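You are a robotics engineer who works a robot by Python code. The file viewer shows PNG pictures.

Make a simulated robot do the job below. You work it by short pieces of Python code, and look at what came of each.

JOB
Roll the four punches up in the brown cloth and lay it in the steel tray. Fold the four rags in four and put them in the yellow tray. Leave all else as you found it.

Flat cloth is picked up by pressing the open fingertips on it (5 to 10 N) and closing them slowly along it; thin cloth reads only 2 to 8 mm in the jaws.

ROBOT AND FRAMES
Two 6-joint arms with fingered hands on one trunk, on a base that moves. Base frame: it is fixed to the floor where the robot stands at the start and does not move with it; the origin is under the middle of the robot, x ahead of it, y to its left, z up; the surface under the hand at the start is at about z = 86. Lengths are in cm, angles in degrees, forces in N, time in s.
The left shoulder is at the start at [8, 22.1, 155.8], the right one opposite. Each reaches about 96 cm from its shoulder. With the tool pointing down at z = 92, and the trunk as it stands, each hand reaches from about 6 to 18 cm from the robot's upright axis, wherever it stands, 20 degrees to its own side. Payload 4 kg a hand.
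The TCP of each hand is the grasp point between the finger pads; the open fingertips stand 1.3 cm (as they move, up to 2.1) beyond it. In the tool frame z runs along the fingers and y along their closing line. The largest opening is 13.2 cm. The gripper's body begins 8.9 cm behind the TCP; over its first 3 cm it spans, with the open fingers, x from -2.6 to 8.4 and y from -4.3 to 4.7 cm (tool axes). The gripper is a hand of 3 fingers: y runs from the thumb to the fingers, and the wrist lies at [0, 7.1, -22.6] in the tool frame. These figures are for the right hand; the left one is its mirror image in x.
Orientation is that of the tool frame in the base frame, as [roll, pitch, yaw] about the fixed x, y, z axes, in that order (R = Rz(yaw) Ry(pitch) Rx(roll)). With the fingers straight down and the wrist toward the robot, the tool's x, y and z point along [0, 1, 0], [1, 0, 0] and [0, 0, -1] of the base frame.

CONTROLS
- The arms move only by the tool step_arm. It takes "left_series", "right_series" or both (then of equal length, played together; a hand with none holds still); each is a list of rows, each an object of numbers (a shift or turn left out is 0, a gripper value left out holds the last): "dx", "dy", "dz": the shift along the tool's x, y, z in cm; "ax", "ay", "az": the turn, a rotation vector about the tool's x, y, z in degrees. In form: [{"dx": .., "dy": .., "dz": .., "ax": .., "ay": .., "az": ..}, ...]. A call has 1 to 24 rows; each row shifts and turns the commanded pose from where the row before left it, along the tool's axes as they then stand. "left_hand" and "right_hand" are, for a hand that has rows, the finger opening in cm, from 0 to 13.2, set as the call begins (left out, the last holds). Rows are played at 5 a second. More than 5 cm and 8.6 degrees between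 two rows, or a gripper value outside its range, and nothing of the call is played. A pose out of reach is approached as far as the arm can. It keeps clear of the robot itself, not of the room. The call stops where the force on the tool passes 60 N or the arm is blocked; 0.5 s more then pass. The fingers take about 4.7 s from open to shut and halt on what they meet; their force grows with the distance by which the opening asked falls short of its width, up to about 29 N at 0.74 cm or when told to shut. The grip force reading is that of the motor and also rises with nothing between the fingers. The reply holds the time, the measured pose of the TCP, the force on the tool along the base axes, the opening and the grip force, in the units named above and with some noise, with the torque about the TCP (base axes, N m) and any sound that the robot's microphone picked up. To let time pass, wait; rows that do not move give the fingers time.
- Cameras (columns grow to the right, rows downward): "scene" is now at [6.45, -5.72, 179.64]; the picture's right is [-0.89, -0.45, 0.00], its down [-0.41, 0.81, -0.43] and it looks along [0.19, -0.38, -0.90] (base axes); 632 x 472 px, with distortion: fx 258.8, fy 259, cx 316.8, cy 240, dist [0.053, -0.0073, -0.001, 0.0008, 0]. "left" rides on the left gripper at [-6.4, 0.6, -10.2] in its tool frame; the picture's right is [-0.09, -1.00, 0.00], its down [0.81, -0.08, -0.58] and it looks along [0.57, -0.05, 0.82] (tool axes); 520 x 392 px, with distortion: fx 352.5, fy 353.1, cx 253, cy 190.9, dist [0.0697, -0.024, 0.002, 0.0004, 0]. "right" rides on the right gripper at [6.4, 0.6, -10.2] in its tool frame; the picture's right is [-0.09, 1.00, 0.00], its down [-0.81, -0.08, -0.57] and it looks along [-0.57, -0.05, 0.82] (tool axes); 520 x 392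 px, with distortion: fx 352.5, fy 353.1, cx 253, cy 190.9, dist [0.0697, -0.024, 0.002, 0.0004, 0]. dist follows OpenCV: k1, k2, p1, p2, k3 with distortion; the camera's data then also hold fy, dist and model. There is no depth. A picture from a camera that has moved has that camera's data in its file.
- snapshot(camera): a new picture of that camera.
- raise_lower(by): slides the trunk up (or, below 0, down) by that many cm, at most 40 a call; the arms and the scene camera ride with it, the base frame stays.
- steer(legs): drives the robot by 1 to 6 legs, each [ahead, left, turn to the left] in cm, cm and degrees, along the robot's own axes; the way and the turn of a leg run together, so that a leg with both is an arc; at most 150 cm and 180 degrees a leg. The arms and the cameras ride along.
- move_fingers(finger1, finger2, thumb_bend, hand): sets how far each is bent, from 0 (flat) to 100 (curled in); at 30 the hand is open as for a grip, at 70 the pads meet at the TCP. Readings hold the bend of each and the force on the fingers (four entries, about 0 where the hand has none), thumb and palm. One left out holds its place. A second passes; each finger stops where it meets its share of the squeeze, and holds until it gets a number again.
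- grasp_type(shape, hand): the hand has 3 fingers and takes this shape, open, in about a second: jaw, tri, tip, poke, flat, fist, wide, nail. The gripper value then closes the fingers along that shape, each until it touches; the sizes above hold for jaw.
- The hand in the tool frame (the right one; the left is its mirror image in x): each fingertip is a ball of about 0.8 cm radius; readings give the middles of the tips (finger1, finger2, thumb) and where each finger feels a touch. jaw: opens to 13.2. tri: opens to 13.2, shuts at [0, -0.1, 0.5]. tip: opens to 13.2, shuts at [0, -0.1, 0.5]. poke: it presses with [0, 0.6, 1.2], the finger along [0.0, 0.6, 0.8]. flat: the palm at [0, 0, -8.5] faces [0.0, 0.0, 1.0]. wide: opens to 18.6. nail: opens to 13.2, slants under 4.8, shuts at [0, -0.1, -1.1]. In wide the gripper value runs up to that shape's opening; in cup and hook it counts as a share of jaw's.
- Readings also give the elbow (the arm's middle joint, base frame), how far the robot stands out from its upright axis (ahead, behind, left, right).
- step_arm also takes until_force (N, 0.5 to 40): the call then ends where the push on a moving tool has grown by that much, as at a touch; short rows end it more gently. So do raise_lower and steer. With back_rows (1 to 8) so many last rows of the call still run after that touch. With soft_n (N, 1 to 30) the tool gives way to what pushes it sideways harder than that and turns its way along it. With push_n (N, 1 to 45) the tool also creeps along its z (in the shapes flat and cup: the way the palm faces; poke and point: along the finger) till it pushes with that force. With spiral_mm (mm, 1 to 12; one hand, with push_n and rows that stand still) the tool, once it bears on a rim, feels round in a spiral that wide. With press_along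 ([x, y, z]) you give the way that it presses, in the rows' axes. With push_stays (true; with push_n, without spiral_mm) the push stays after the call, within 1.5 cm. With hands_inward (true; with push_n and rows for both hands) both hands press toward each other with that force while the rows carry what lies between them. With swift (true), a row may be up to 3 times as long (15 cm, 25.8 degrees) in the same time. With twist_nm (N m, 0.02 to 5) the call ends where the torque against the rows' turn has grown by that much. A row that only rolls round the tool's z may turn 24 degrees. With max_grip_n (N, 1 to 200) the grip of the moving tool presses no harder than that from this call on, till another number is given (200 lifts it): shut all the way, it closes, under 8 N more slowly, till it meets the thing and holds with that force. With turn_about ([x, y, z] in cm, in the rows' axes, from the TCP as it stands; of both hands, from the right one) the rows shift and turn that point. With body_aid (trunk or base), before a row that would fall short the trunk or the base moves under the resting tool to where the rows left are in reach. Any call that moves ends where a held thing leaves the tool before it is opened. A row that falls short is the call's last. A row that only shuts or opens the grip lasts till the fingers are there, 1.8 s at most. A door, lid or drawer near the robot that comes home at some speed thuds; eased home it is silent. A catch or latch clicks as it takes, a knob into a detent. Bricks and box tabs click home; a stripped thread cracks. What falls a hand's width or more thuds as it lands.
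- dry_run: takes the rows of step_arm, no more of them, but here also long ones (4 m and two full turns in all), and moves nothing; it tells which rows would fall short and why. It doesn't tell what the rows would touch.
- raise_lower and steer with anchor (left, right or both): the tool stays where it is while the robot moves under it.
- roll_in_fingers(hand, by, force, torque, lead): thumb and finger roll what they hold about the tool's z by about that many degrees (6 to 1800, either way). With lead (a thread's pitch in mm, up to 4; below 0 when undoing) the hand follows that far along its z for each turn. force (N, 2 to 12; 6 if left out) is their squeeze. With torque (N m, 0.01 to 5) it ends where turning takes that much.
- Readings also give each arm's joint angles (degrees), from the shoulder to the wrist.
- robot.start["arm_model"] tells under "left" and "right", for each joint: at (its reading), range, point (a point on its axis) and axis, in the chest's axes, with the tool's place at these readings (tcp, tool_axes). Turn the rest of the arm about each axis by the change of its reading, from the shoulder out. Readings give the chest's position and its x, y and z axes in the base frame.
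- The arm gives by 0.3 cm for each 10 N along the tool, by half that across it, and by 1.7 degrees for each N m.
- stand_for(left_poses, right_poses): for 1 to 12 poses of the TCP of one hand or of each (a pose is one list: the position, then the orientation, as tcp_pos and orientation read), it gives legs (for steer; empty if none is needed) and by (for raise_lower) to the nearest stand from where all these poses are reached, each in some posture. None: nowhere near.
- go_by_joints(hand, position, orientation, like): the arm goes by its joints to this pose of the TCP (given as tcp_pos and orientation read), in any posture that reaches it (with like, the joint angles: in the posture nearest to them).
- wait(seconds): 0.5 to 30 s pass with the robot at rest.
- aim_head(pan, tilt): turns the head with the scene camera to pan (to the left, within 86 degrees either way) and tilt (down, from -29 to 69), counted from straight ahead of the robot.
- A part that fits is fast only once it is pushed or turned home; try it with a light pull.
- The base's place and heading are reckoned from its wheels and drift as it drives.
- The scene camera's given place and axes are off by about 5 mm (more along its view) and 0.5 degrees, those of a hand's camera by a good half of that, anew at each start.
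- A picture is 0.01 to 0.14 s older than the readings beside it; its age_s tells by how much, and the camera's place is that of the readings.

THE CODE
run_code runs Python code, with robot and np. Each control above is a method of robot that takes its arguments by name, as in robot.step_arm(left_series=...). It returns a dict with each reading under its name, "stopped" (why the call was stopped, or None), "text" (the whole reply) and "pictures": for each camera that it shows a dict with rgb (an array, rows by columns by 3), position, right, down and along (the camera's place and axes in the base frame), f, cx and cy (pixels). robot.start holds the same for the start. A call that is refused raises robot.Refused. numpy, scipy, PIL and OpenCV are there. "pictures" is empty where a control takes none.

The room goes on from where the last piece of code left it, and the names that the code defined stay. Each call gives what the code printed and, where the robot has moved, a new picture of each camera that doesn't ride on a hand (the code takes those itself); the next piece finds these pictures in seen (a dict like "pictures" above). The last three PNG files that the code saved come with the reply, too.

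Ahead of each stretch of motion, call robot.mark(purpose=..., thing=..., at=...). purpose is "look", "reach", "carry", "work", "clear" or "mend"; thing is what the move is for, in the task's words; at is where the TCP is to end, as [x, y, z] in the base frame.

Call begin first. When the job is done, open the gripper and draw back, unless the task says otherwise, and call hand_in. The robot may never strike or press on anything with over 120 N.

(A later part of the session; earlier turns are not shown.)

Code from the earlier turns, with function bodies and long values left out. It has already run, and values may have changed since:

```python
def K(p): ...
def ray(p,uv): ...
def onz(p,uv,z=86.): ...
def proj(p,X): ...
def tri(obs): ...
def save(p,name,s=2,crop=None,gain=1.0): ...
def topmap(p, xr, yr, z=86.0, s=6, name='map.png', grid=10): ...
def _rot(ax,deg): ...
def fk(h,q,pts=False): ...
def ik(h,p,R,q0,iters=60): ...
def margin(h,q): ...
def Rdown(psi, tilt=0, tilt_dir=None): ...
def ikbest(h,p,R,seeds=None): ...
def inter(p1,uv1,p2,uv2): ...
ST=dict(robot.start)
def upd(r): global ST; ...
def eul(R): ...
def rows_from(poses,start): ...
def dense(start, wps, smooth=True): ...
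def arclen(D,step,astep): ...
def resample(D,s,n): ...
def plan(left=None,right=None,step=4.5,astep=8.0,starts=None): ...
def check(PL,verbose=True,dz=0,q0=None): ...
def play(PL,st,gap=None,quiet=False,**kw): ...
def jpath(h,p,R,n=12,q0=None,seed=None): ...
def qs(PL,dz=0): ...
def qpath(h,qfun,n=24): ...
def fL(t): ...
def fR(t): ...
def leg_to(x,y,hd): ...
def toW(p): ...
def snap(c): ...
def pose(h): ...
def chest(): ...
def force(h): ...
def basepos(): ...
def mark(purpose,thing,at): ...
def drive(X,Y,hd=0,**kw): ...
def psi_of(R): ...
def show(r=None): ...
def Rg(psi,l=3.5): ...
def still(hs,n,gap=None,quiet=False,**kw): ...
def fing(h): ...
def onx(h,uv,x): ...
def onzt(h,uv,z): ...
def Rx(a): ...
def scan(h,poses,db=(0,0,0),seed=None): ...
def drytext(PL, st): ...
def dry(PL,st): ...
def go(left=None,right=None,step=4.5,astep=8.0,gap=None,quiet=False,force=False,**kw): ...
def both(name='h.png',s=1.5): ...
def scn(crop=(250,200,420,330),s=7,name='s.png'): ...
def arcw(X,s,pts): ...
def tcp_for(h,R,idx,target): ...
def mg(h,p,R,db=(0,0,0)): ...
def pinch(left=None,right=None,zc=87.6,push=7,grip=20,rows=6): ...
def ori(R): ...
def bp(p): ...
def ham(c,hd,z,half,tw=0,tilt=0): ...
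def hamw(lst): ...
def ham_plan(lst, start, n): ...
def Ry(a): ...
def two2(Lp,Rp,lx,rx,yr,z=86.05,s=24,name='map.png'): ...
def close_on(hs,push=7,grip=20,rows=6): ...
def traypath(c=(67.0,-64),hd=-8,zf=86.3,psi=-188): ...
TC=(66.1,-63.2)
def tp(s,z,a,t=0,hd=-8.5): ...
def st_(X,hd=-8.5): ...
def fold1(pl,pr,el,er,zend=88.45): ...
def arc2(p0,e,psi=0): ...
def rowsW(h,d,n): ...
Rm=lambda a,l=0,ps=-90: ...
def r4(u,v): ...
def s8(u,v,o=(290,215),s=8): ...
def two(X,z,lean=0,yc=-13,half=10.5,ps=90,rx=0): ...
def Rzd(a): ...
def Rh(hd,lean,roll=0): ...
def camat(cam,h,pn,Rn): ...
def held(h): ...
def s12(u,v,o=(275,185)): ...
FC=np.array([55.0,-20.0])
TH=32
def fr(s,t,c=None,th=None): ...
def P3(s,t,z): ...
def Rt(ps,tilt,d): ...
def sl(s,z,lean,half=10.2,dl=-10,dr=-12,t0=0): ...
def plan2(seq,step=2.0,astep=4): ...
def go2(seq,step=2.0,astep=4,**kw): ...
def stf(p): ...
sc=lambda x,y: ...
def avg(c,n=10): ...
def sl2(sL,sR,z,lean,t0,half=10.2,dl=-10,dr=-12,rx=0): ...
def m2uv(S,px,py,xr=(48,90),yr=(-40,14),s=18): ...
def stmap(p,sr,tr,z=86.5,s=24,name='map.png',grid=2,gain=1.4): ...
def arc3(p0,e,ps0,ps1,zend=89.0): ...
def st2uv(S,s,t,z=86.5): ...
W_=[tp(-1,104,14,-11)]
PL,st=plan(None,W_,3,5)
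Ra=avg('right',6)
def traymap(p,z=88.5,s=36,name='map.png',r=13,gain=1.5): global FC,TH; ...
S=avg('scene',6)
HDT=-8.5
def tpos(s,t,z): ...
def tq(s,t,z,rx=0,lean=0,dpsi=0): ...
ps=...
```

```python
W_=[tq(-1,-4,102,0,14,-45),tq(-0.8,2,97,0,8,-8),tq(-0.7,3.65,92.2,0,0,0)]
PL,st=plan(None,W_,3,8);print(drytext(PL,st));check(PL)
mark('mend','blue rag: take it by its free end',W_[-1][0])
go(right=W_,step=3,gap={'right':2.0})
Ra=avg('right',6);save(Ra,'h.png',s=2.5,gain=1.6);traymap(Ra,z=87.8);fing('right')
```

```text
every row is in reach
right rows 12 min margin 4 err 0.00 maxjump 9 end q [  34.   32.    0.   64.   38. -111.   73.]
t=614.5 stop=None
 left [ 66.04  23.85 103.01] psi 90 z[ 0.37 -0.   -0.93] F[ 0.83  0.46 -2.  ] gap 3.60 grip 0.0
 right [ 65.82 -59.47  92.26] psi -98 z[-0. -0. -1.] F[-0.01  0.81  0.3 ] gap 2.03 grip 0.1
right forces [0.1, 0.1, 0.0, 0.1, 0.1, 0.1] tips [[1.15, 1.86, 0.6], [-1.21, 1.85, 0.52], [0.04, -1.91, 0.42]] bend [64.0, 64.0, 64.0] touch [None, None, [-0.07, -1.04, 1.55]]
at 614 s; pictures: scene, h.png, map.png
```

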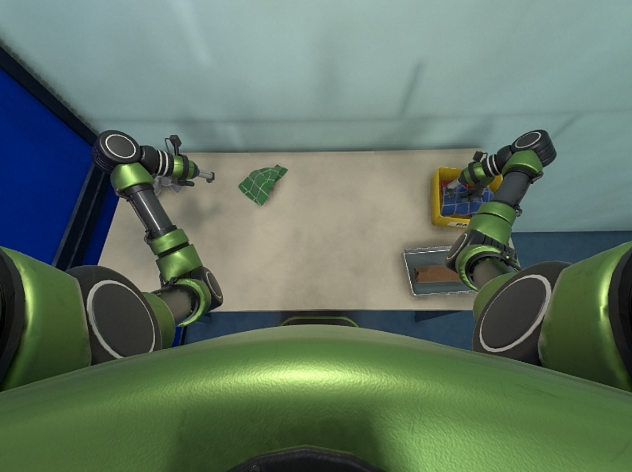

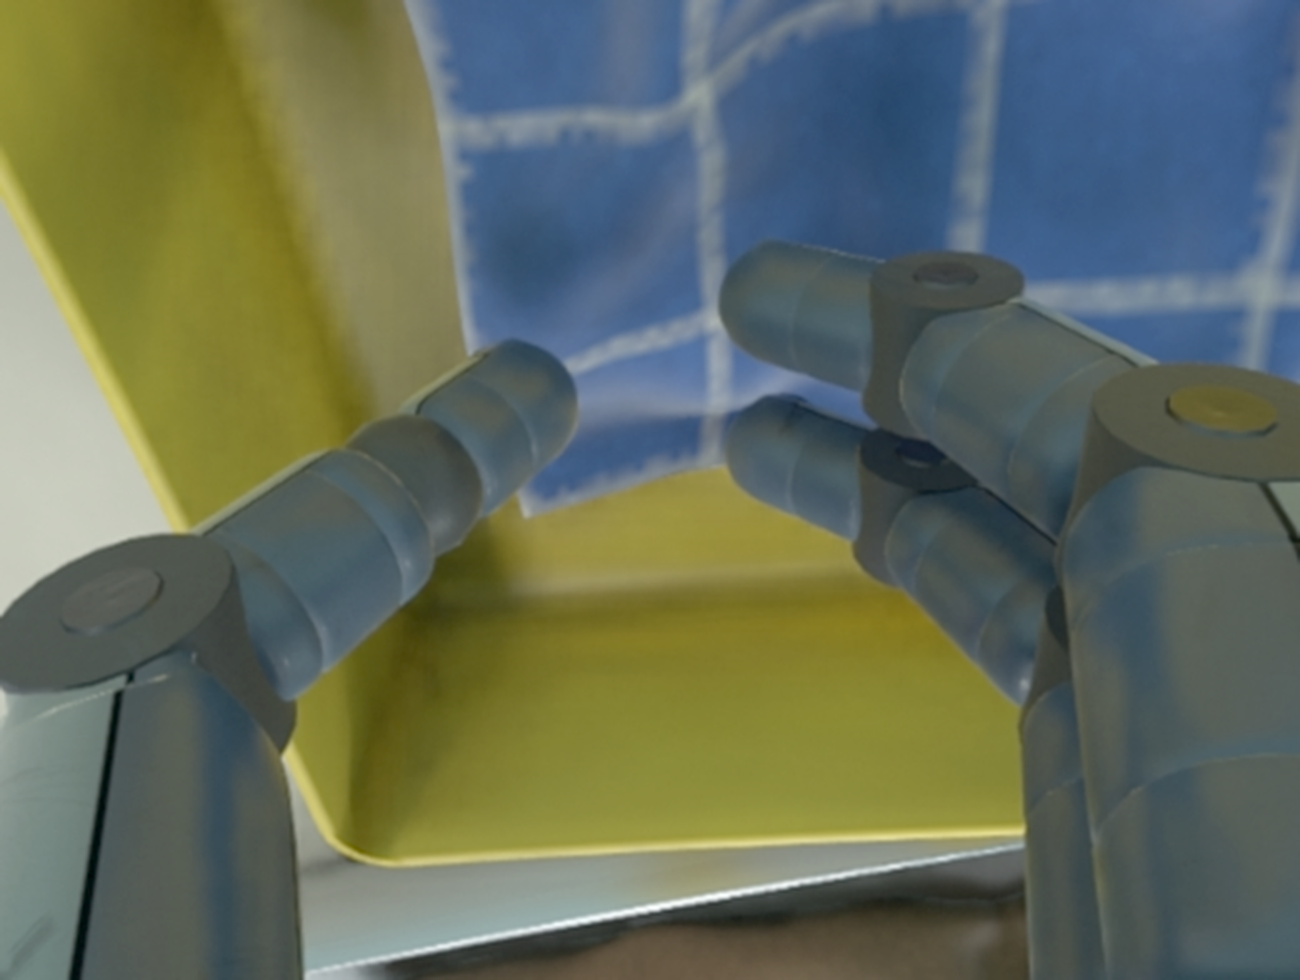

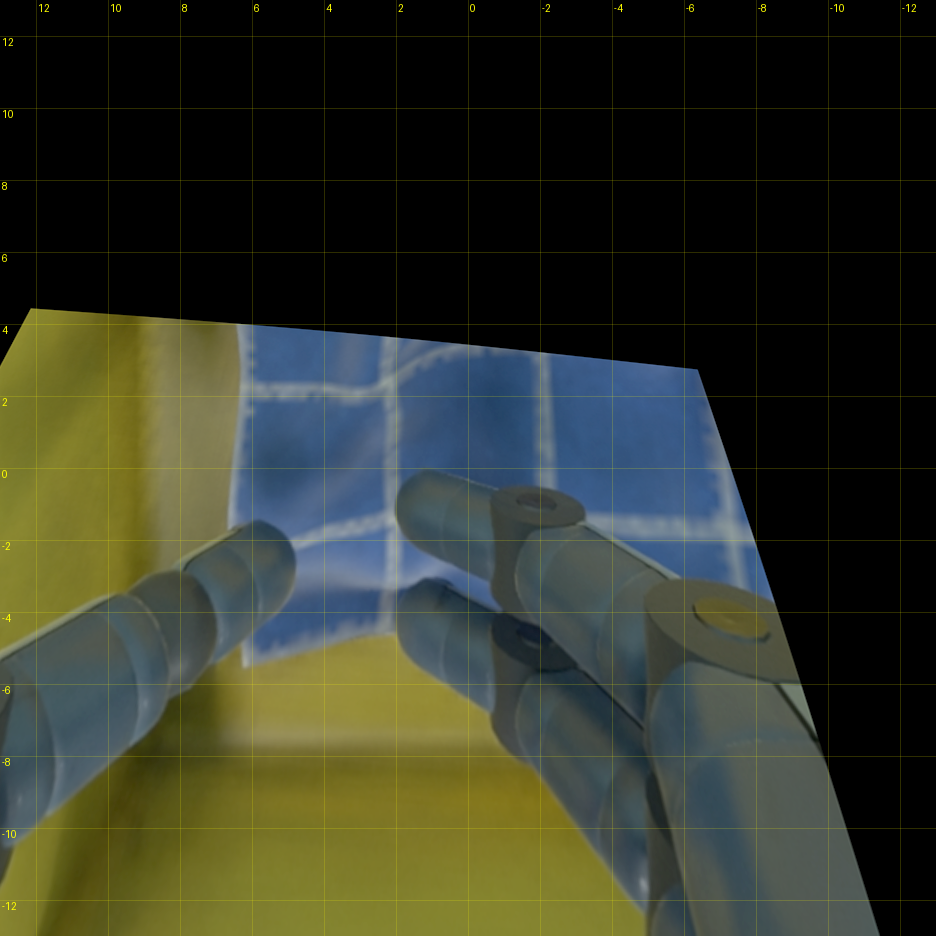

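```python
go(right=[tq(-0.5,3.45,89.6)],step=1.2,quiet=True)
go(right=[tq(-0.5,3.45,87.3)],step=0.25,until_force=3,quiet=True)
close_on(['right'],push=4,grip=20,rows=6);print('held',held('right'))
go(right=[tq(-0.5,3.0,92),tq(-0.5,1.5,95.5,-3,4)],step=1.3)
S=avg('scene',6);save(S,'s.png',s=8,crop=(410,135,530,240),gain=1.4)
Ra=avg('right',4);save(Ra,'h.png',s=2.5,gain=1.6);print(held('right'))
```

```text
pressed {'right': (array([ 66.15, -59.65,  88.37]), array([ 0.17, -0.1 ,  3.5 ]), [0.0, 0.0, 0.0, 0.1, 0.0, 0.1])}
t=621.7 stop=None
 left [ 66.05  23.87 103.  ] psi 90 z[ 0.37 -0.   -0.93] F[ 0.67 -0.03 -0.9 ] gap 3.60 grip 0.1
 right [ 66.19 -59.69  88.42] psi -98 z[-0. -0. -1.] F[ 0.17 -1.35  3.7 ] gap 0.00 grip 20.1
held 0.94
t=623.6 stop=None
 left [ 66.08  23.85 102.99] psi 90 z[ 0.37 -0.   -0.93] F[ 0.68  0.19 -1.5 ] gap 3.60 grip 0.1
 right [ 65.75 -61.69  95.36] psi -99 z[ 0.06 -0.06 -1.  ] F[ 0.26 -0.15 -0.5 ] gap 0.00 grip 20.3
0.6
at 624 s; pictures: scene, s.png, h.png
```

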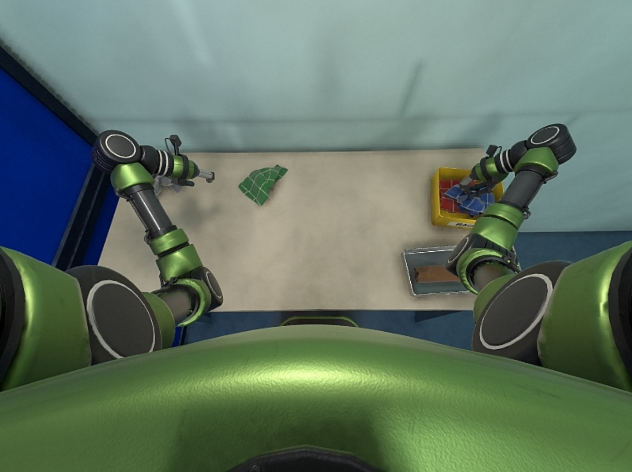

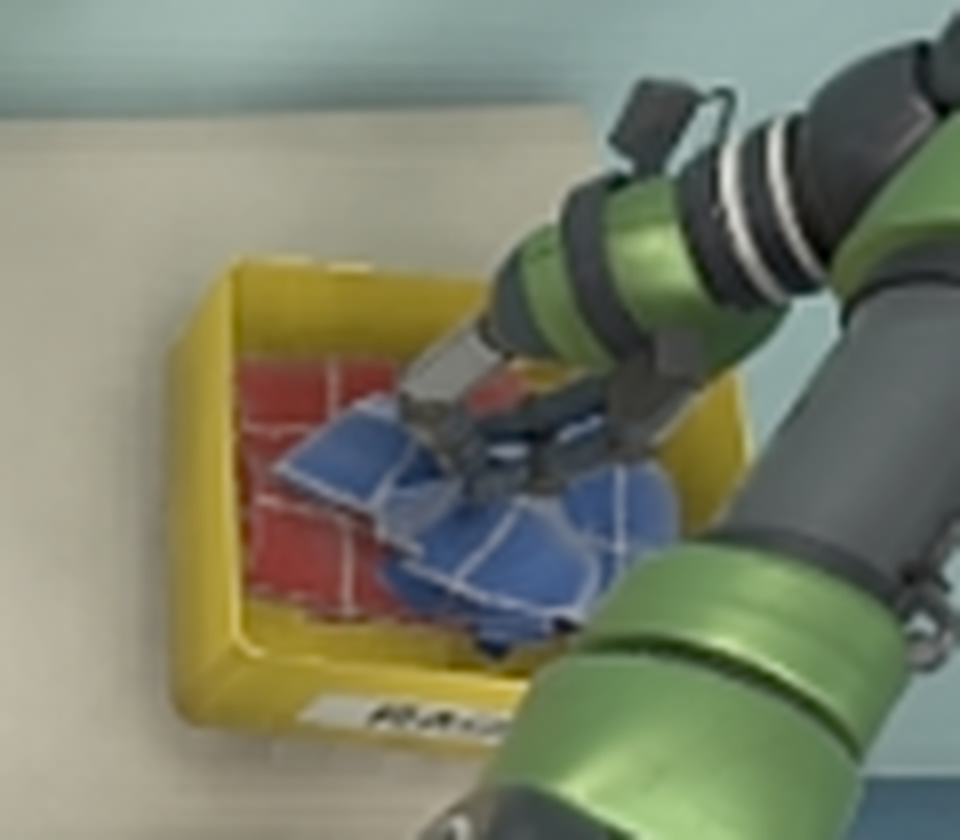

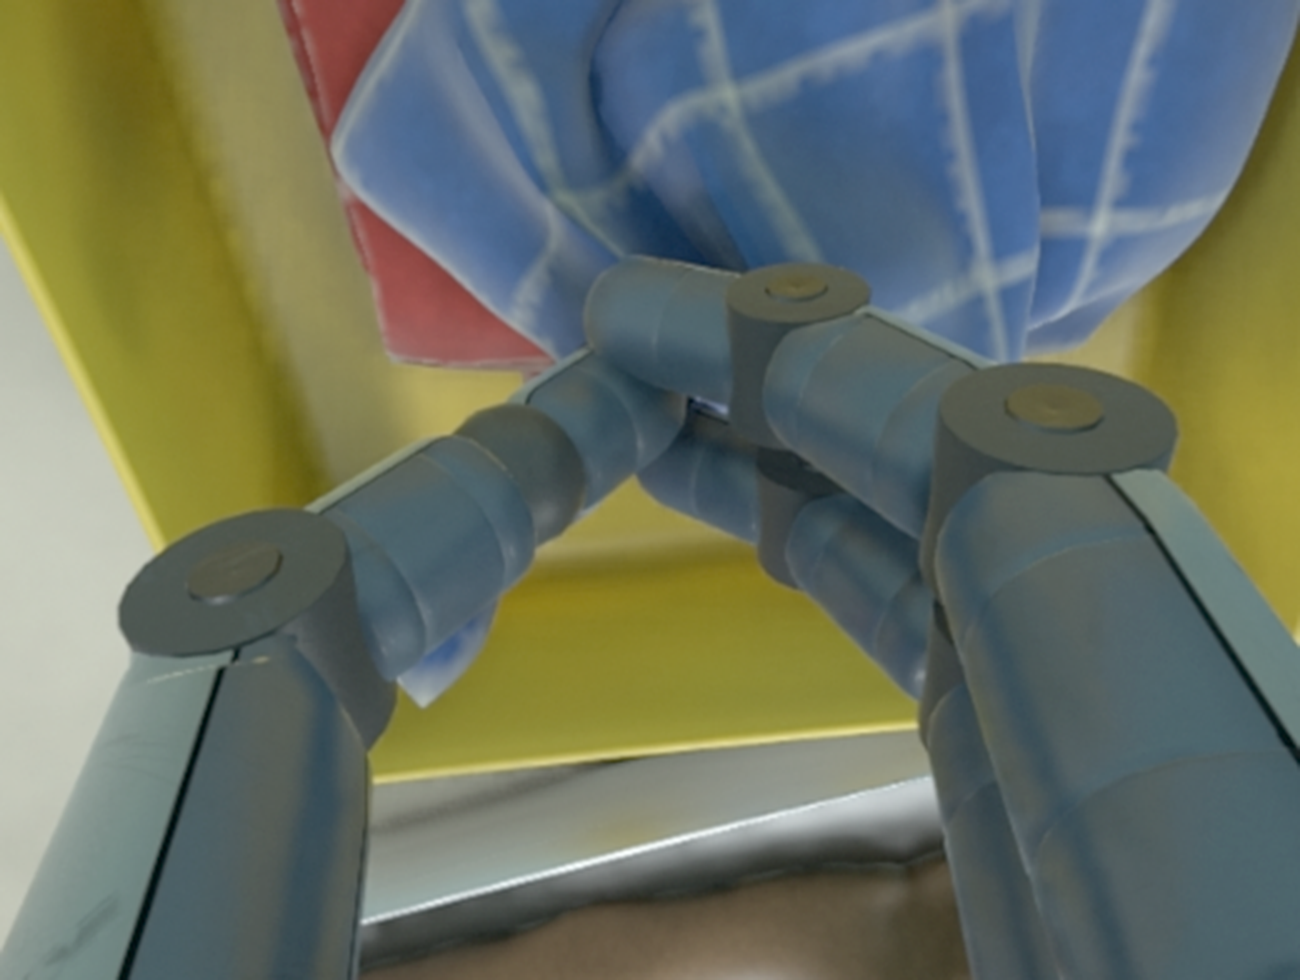

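```python
go(right=[tq(-0.5,4.8,94,0,2),tq(-0.5,4.8,91.3),tq(-0.5,3.2,89.3)],step=1.3,quiet=True)
still(['right'],6,gap={'right':3.2})
S=avg('scene',6);save(S,'s.png',s=8,crop=(410,135,530,240),gain=1.4)
Ra=avg('right',4);save(Ra,'h.png',s=2.5,gain=1.6);traymap(Ra,z=87.8)
```

```text
t=627.7 stop=None
 left [ 66.07  23.85 103.  ] psi 90 z[ 0.37 -0.   -0.93] F[ 0.68  0.19 -1.5 ] gap 3.60 grip 0.1
 right [ 66.13 -59.92  89.27] psi -99 z[ 0.01 -0.   -1.  ] F[ 0.27  0.08 -0.1 ] gap 3.19 grip 0.1
at 628 s; pictures: scene, s.png, h.png, map.png
```

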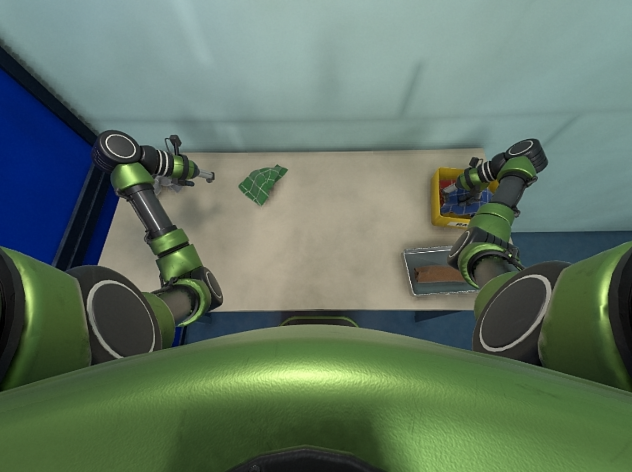

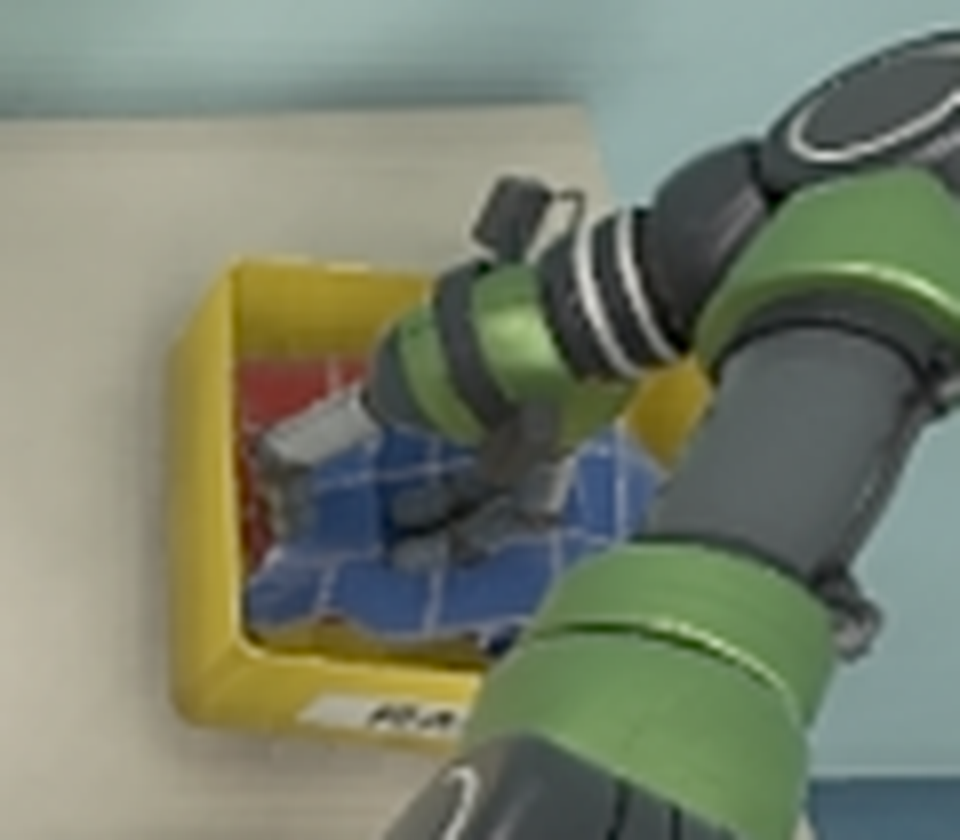

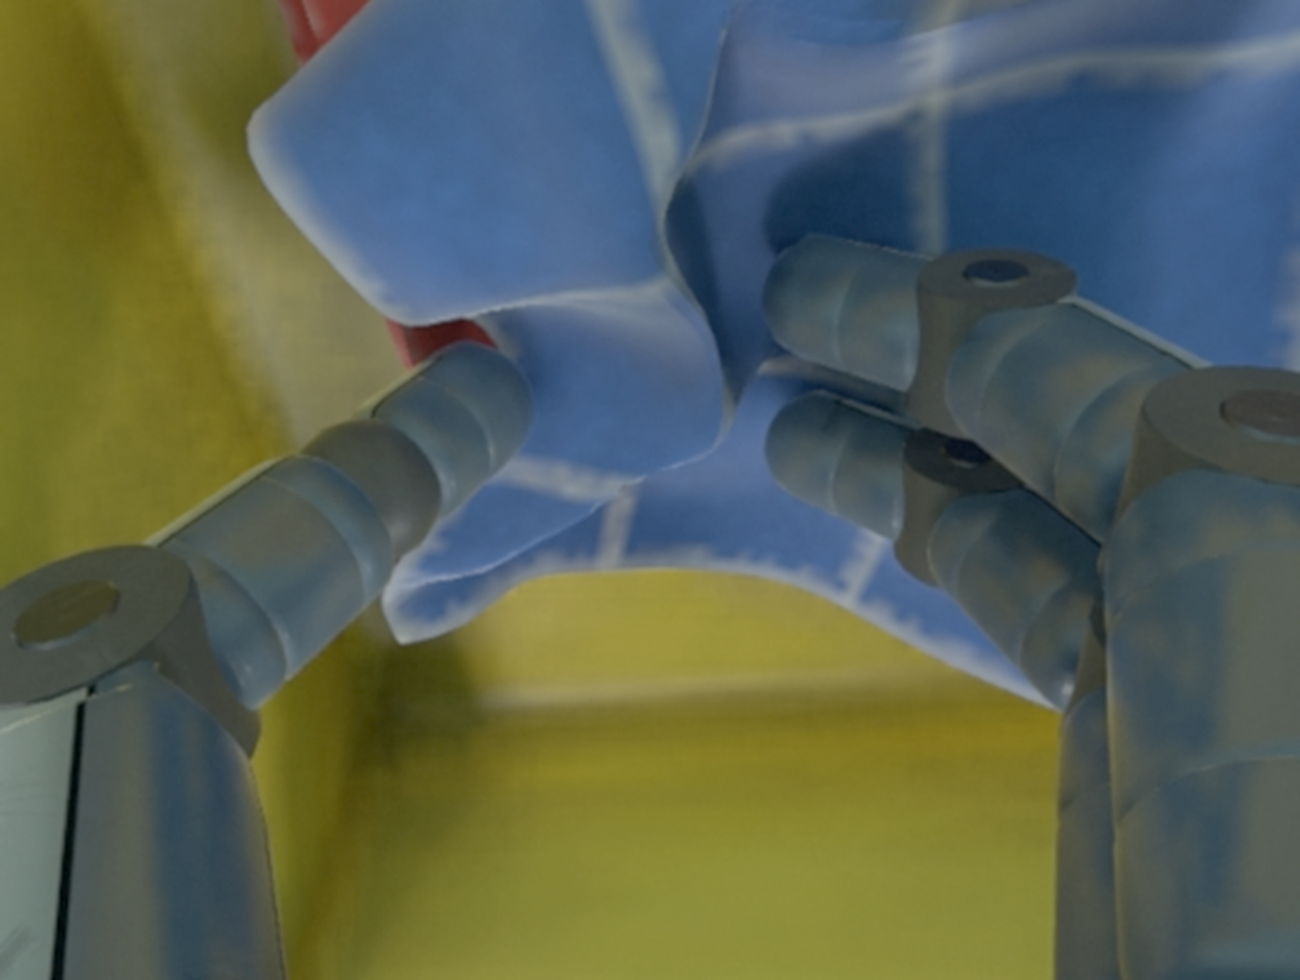

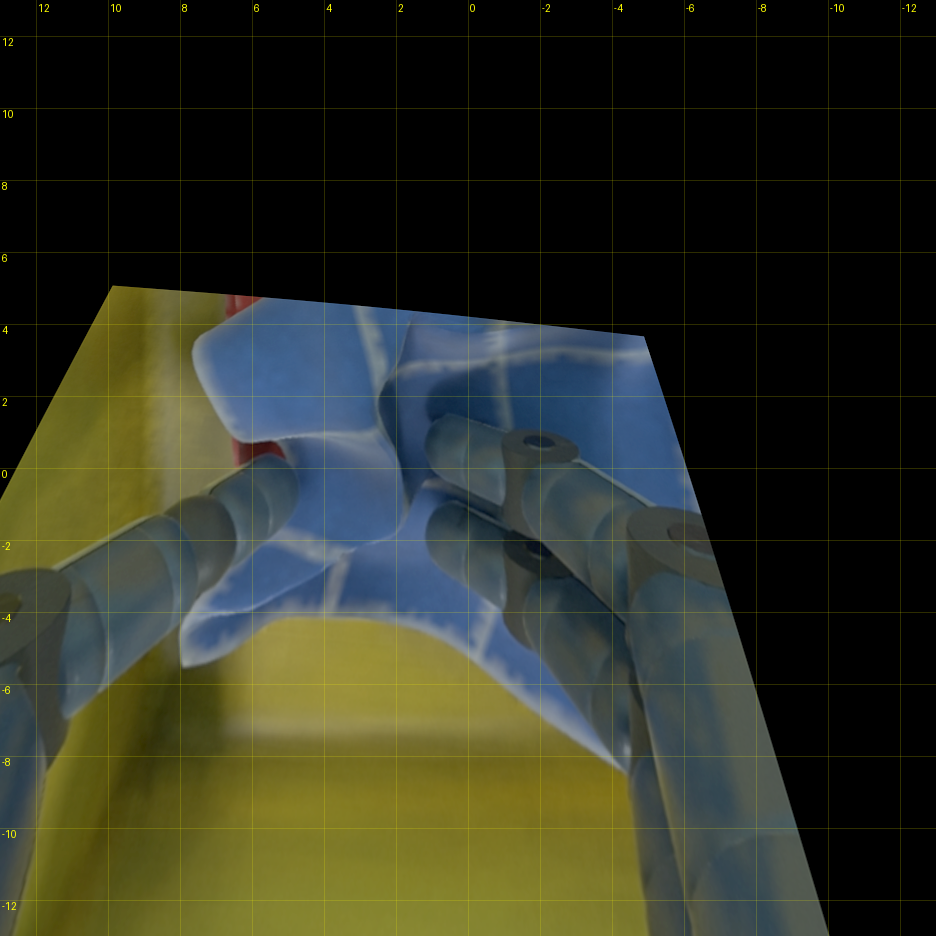

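```python
go(right=[tq(-0.5,3.1,91.6,0,1),tq(-0.6,1.6,92.4,0,1),tq(-0.7,0.4,91.6,0,0)],step=1.5,gap={'right':3.0})
S=avg('scene',6);save(S,'s.png',s=8,crop=(410,135,530,240),gain=1.4)
Ra=avg('right',4);save(Ra,'h.png',s=2.5,gain=1.6);traymap(Ra,z=88.3)
```

```text
t=629.1 stop=None
 left [ 66.07  23.84 103.  ] psi 90 z[ 0.37 -0.   -0.93] F[ 0.47  0.43 -1.7 ] gap 3.60 grip 0.1
 right [ 65.48 -62.7   91.62] psi -99 z[ 0.  0. -1.] F[ 0.14  0.04 -0.1 ] gap 3.02 grip 0.1
at 629 s; pictures: scene, s.png, h.png, map.png
```

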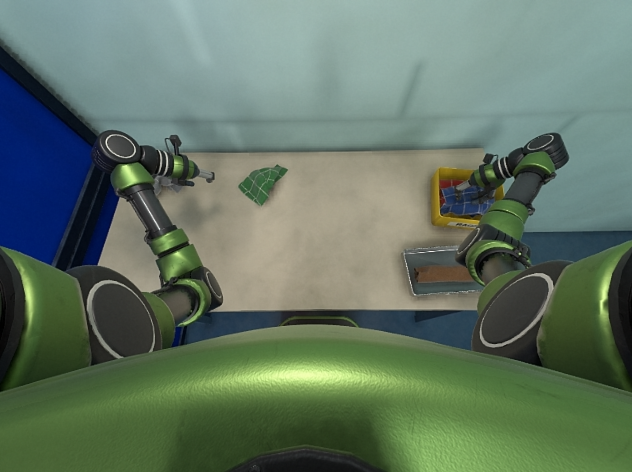

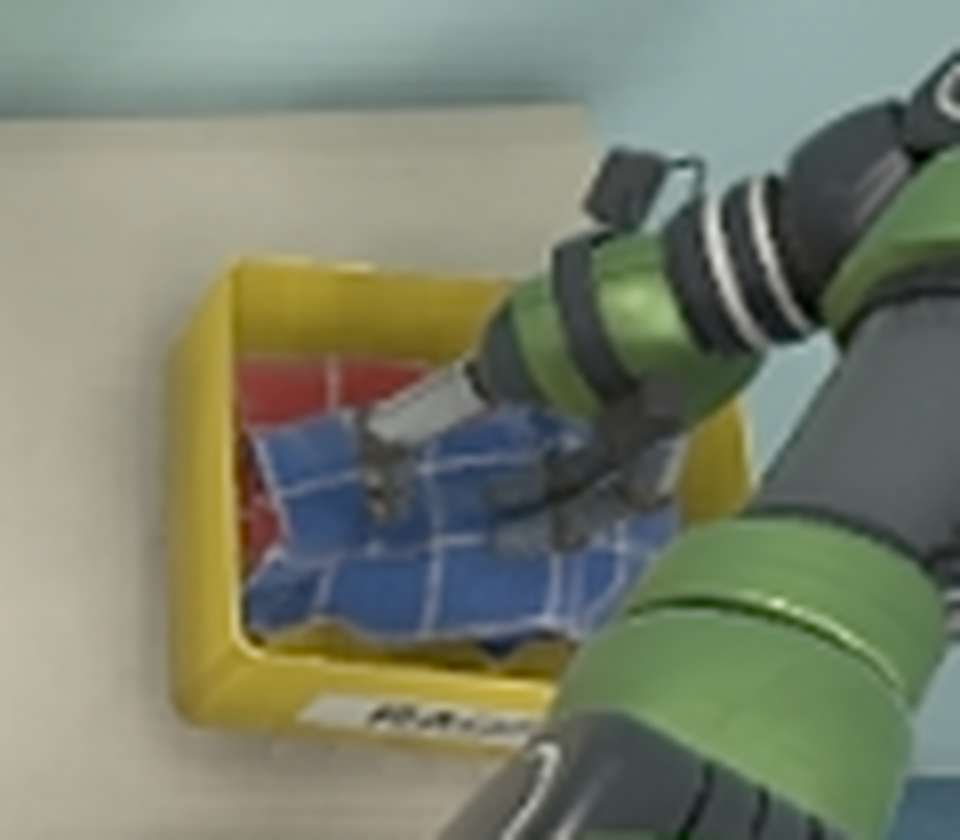

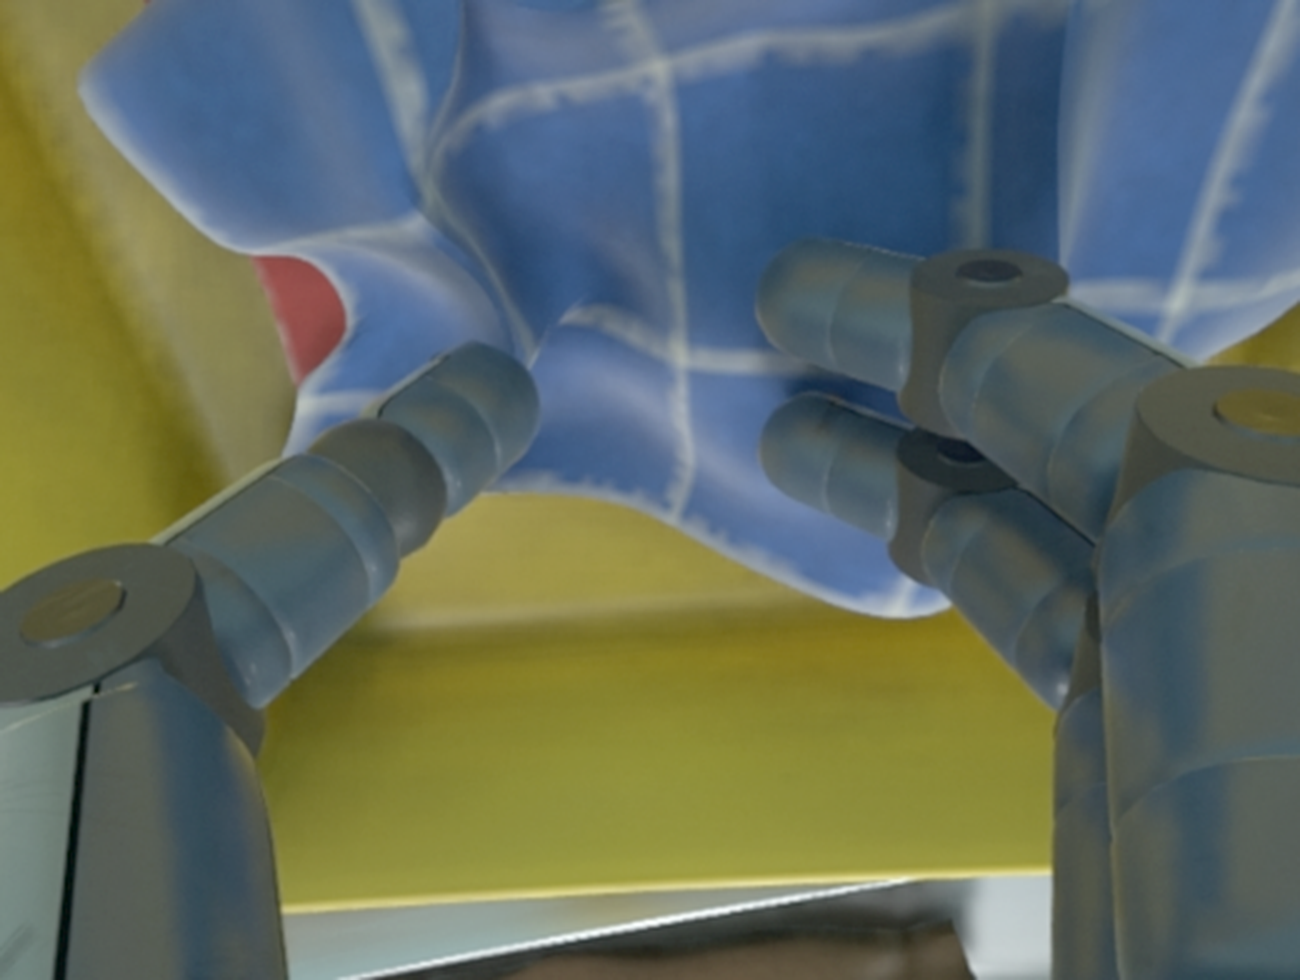

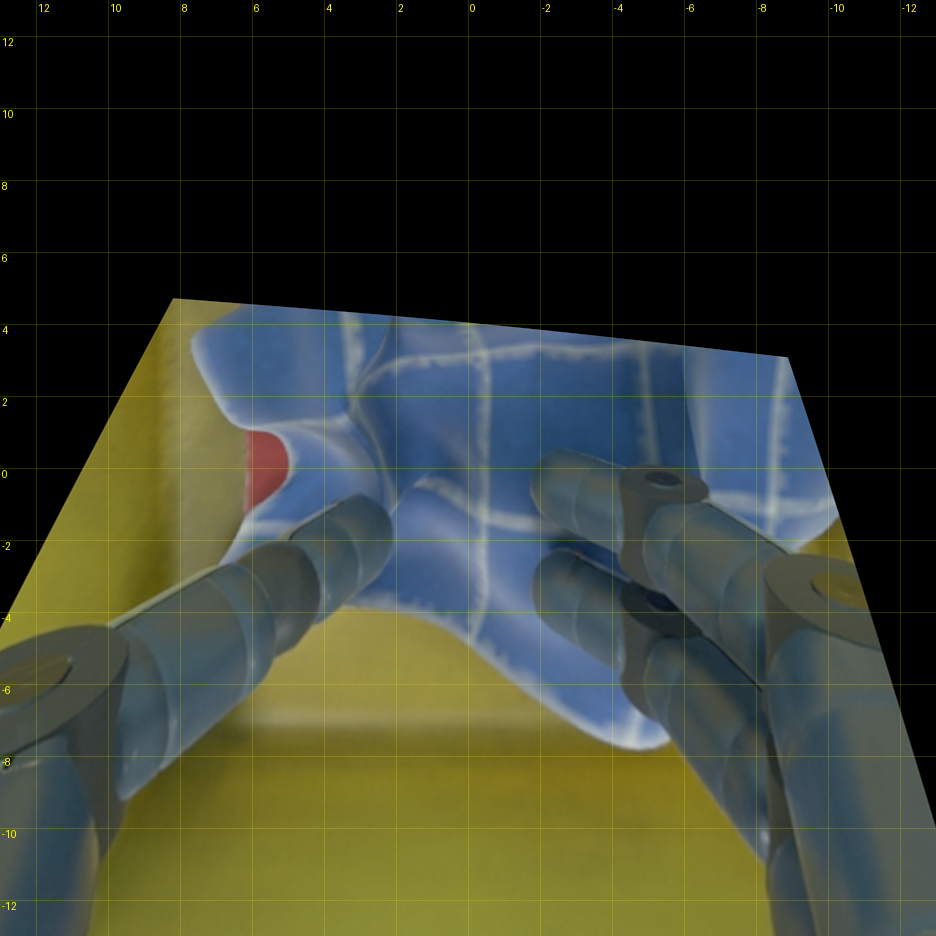

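```python
go(right=[tq(-0.2,0.4,89.8)],step=1.2,quiet=True)
go(right=[tq(-0.2,0.4,87.3)],step=0.25,until_force=3,quiet=True)
close_on(['right'],push=7,grip=22,rows=7);print('held',held('right'))
go(right=[tq(-0.2,0.3,92),tq(-0.3,-0.3,95.5,-3,4)],step=1.3)
S=avg('scene',6);save(S,'s.png',s=8,crop=(410,135,530,240),gain=1.4)
Ra=avg('right',4);save(Ra,'h.png',s=2.5,gain=1.6);print(held('right'))
```

```text
pressed {'right': (array([ 66.03, -62.79,  88.45]), array([-0.04,  1.17,  5.1 ]), [0.0, 0.0, 0.1, 0.1, 0.1, 0.1])}
t=637.2 stop=None
 left [ 66.05  23.88 103.01] psi 90 z[ 0.37 -0.   -0.93] F[ 1.11 -0.27 -1.2 ] gap 3.60 grip 0.0
 right [ 66.02 -62.88  88.3 ] psi -98 z[-0.01 -0.   -1.  ] F[-0.02 -0.45  6.3 ] gap 0.26 grip 22.2
held 1.53
t=639.0 stop=None
 left [ 66.05  23.86 103.01] psi 90 z[ 0.37 -0.   -0.93] F[ 0.51  0.52 -1.3 ] gap 3.60 grip 0.0
 right [ 65.62 -63.31  95.24] psi -99 z[ 0.06 -0.06 -1.  ] F[-0.11  0.63 -0.8 ] gap 0.23 grip 22.5
1.48
at 639 s; pictures: scene, s.png, h.png
```

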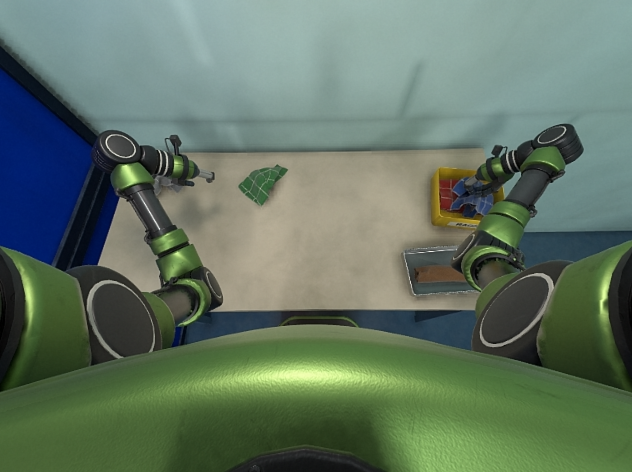

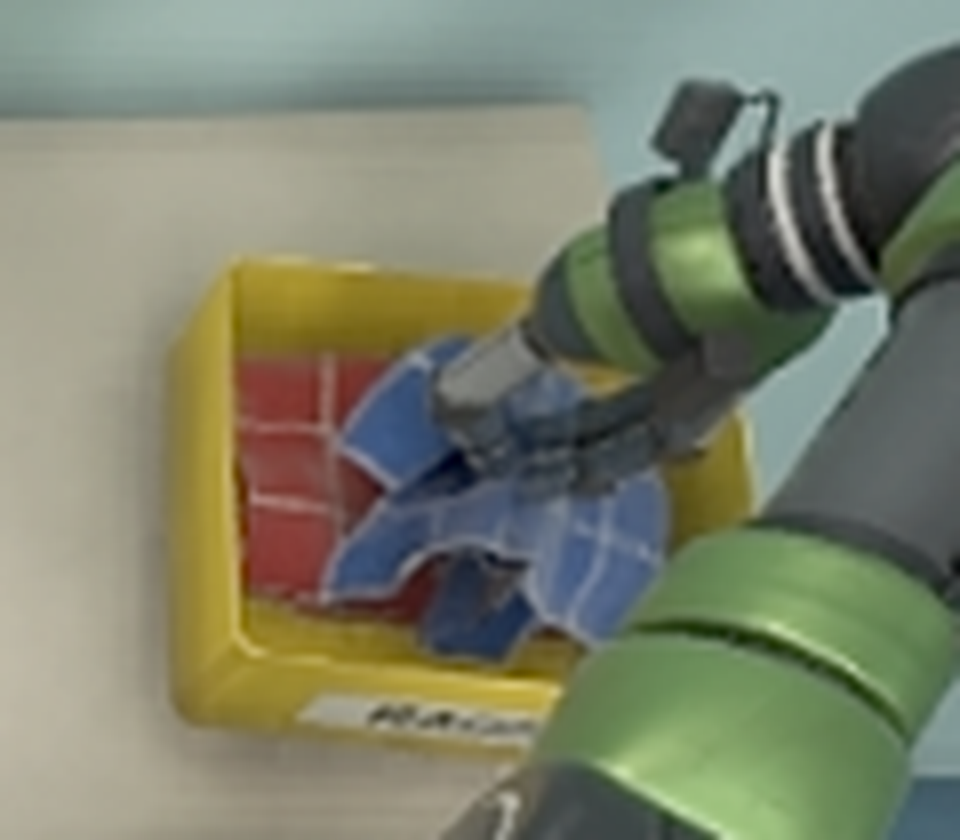

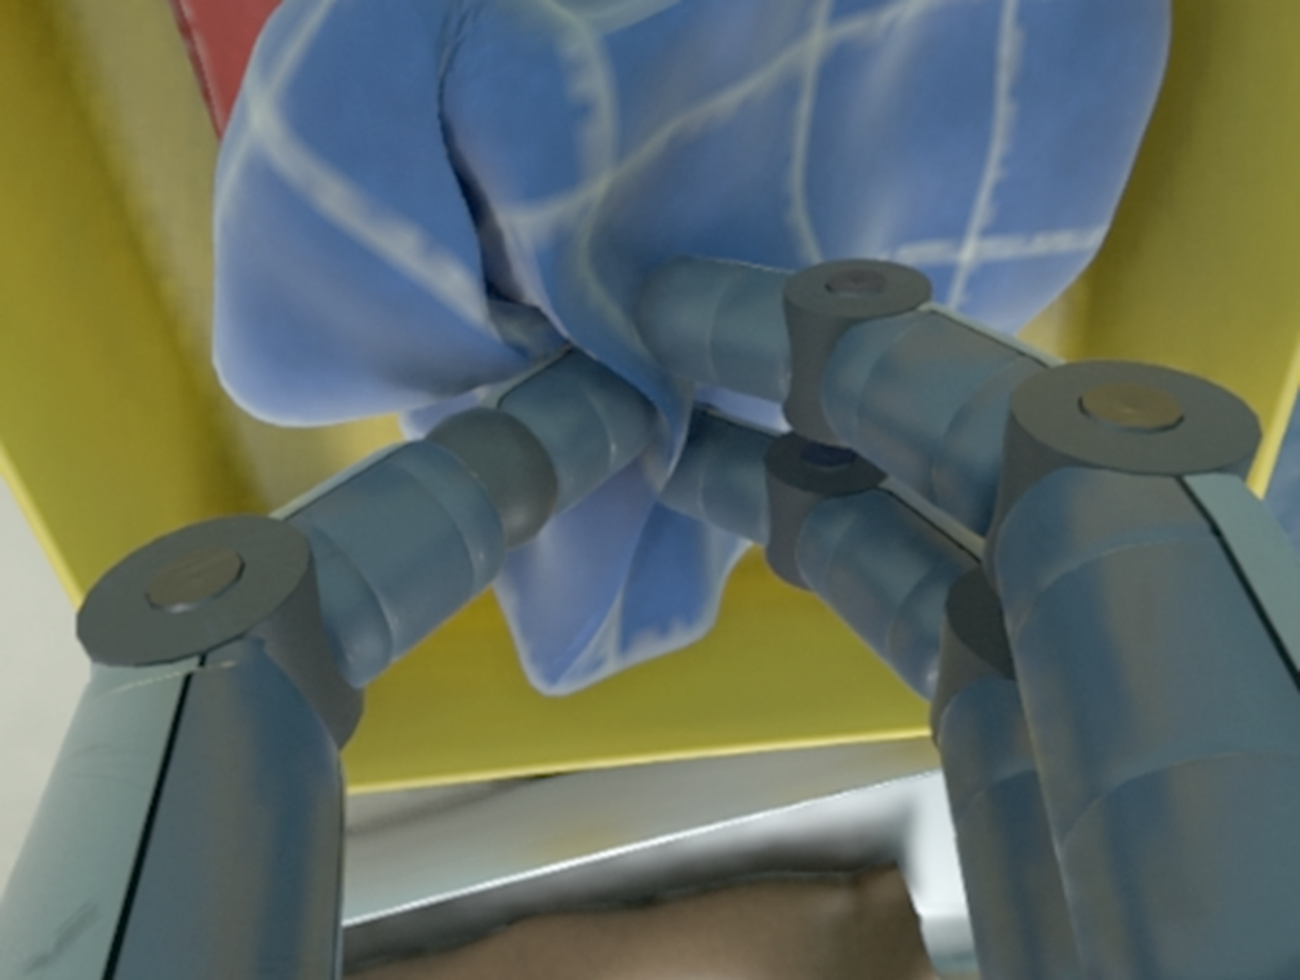

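```python
mark('mend','blue rag: take it out to the bench',[60,-28,117])
r=upd(robot.raise_lower(by=11));show()
W_=[tq(-1,-1,113,-10,14),([63,-58,118],Rdown(-97,24,-25)),([60,-42,118],Rdown(-92,22,-10)),([58,-28,117],Rdown(-90,20,0))]
PL,st=plan(None,W_,3,8);print(drytext(PL,st));check(PL)
go(right=W_,step=3)
robot.wait(seconds=0.6)
S=avg('scene',6);save(S,'s.png',s=5,crop=(320,140,520,270),gain=1.4)
Lp,Rp=both();print(held('right'))
```

```text
t=641.1 stop=None
 left [ 66.12  23.81 113.97] psi 90 z[ 0.37 -0.   -0.93] F[ 0.29  0.52 -1.5 ] gap 3.60 grip 0.1
 right [ 65.71 -63.37 106.19] psi -99 z[ 0.06 -0.06 -1.  ] F[ 0.14  0.04 -0.7 ] gap 0.23 grip 21.6
right hand would fall short: row 3, 4, 5, 6 (row 3: joint 5 at its end (1 is at the shoulder); short by 2.5 cm and 3.0 degrees; another posture of the arm reaches the last pose; with body_aid the robot looks for a place from which the rows are in reach)
right rows 16 min margin 0 err 2.46 maxjump 8 end q [   2.    1.    0.  130.   43. -107.  103.]
right hand would fall short: row 3, 4, 5, 6 (row 3: joint 5 at its end (1 is at the shoulder); short by 2.5 cm and 3.0 degrees; another posture of the arm reaches the last pose; with body_aid the robot looks for a place from which the rows are in reach)
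right rows 16 min margin 0 err 2.46 maxjump 8 end q [   2.    1.    0.  130.   43. -107.  103.]
Traceback (most recent call last):
  File "code227", line 5, in <module>
    go(right=W_,step=3)
    ~~^^^^^^^^^^^^^^^^^
  File "code42", line 13, in go
    print(t);check(PL);raise RuntimeError('path not reachable')
                       ^^^^^^^^^^^^^^^^^^^^^^^^^^^^^^^^^^^^^^^^
RuntimeError: path not reachable
at 641 s; pictures: scene
```

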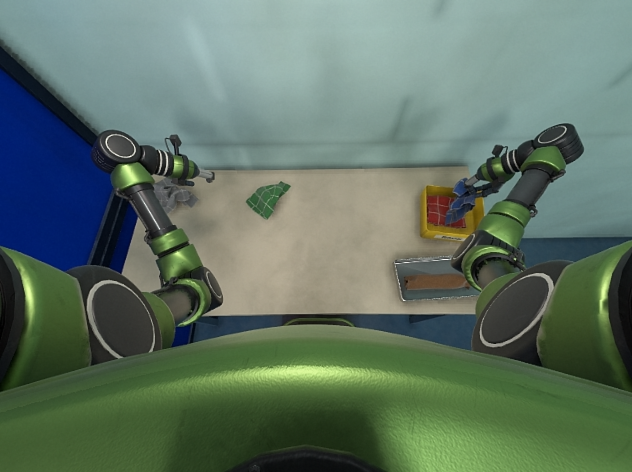

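```python
W_=[([65,-63,112],Rdown(-102,20,-30)),([63,-57,117],Rdown(-102,29,-28)),([60,-42,118],Rdown(-95,24,-12)),([58,-28,117],Rdown(-90,20,0))]
PL,st=plan(None,W_,3,8);print(drytext(PL,st));check(PL)
go(right=W_,step=3)
robot.wait(seconds=0.6)
S=avg('scene',6);save(S,'s.png',s=5,crop=(320,140,520,270),gain=1.4)
Lp,Rp=both();print(held('right'))
```

```text
every row is in reach
right rows 15 min margin 2 err 0.00 maxjump 11 end q [   2.    1.    0.  130.   43. -107.  103.]
t=646.1 stop=None
 left [ 66.1   23.93 113.99] psi 90 z[ 0.37 -0.   -0.93] F[ 0.61  0.69 -1.5 ] gap 3.60 grip 0.0
 right [ 57.87 -27.94 116.99] psi -90 z[ 0.34 -0.   -0.94] F[-0.03  0.36 -0.5 ] gap 0.23 grip 22.0
1.23
at 647 s; pictures: scene, s.png, h.png
```

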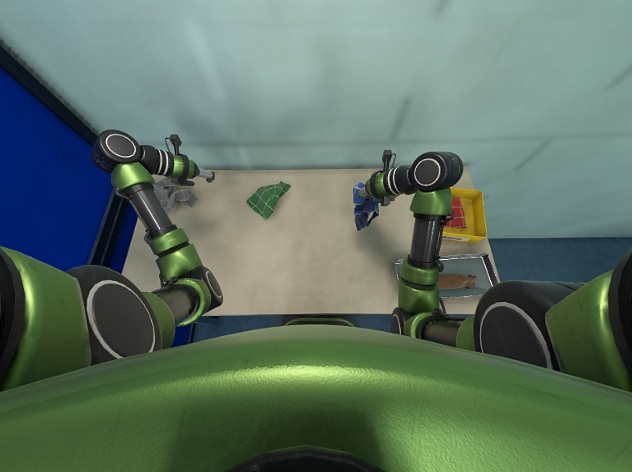

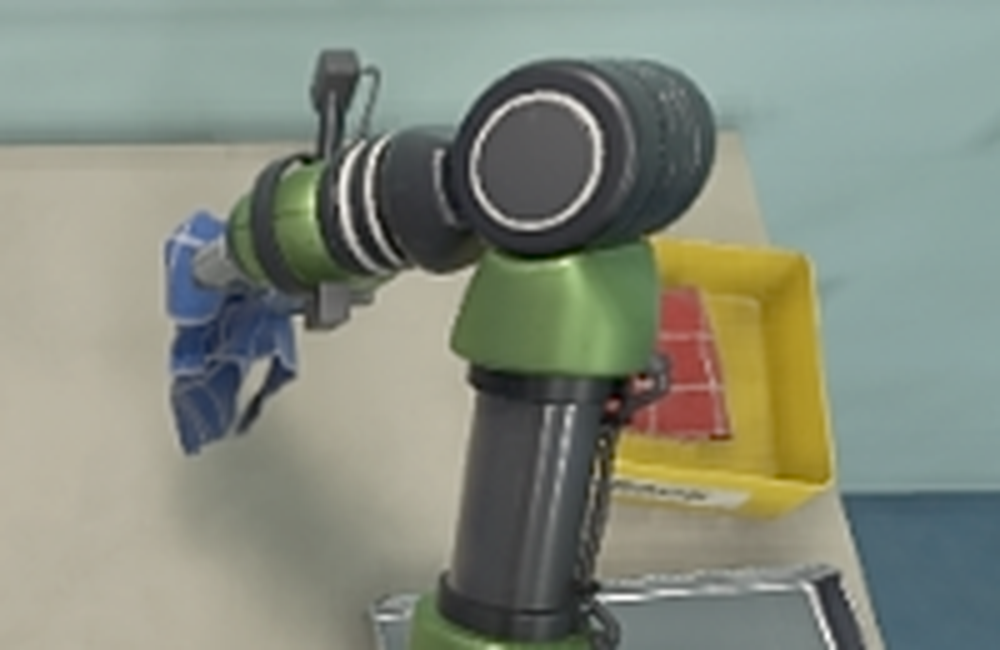

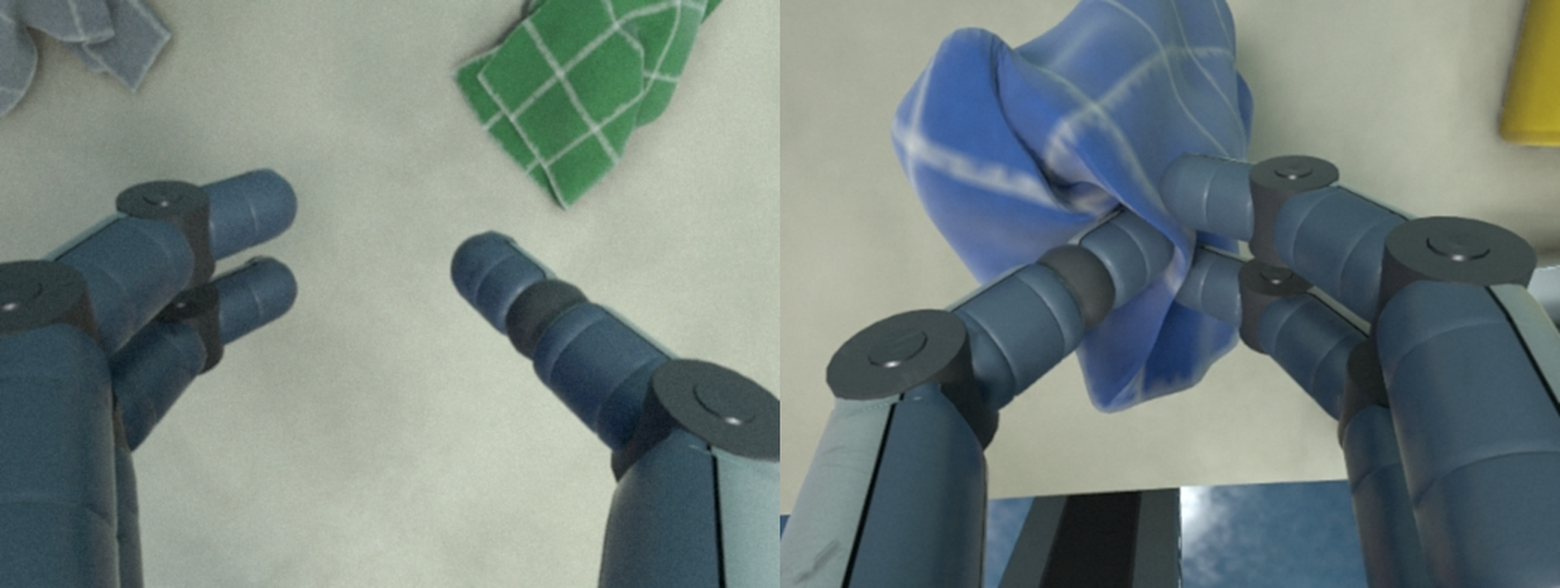

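```python
save(S,'s.png',s=14,crop=(340,170,400,240),gain=1.6)
for R_,p_ in [(Rx(-35)@Ry(45)@Rdown(90),[62,0,108]),(Rx(-45)@Ry(35)@Rdown(90),[60,-2,108]),(Rh(-60,60,180)if 0 else Rdown(60,60,-40),[55,-2,108]),(Rdown(45,65,-45),[56,-2,106])]:
    ax=R_@np.array([0.57,-0.05,0.82]);cp=np.array(p_)+R_@np.array([-6.4,0.6,-10.2])
    print(np.round(ax,2),np.round(cp,1),scan('left',[(p_,R_)],seed=np.array(ST['left_joint angles'])))
```

```text
[ 0.18 -0.6  -0.78] [ 59.3   7.2 117.3] ['[9, -15, 108, 84, -67, 60] m39 e0.0 elb[ 12.   9. 119.]']
[ 0.   -0.74 -0.67] [ 59.4   6.9 116.1] ['[11, -13, 105, 90, -75, 68] m40 e0.0 elb[ 13.   9. 119.]']
[ 0.24 -0.39 -0.89] [ 51.7   3.  118.5] ['[13, -17, 112, 74, -95, 31] m20 e0.0 elb[ 10.   9. 119.]']
[ 0.32 -0.39 -0.86] [ 51.8   3.  116.1] ['[14, -13, 104, 71, -101, 14] m14 e0.0 elb[ 13.   9. 119.]']
at 647 s; pictures: s.png
```

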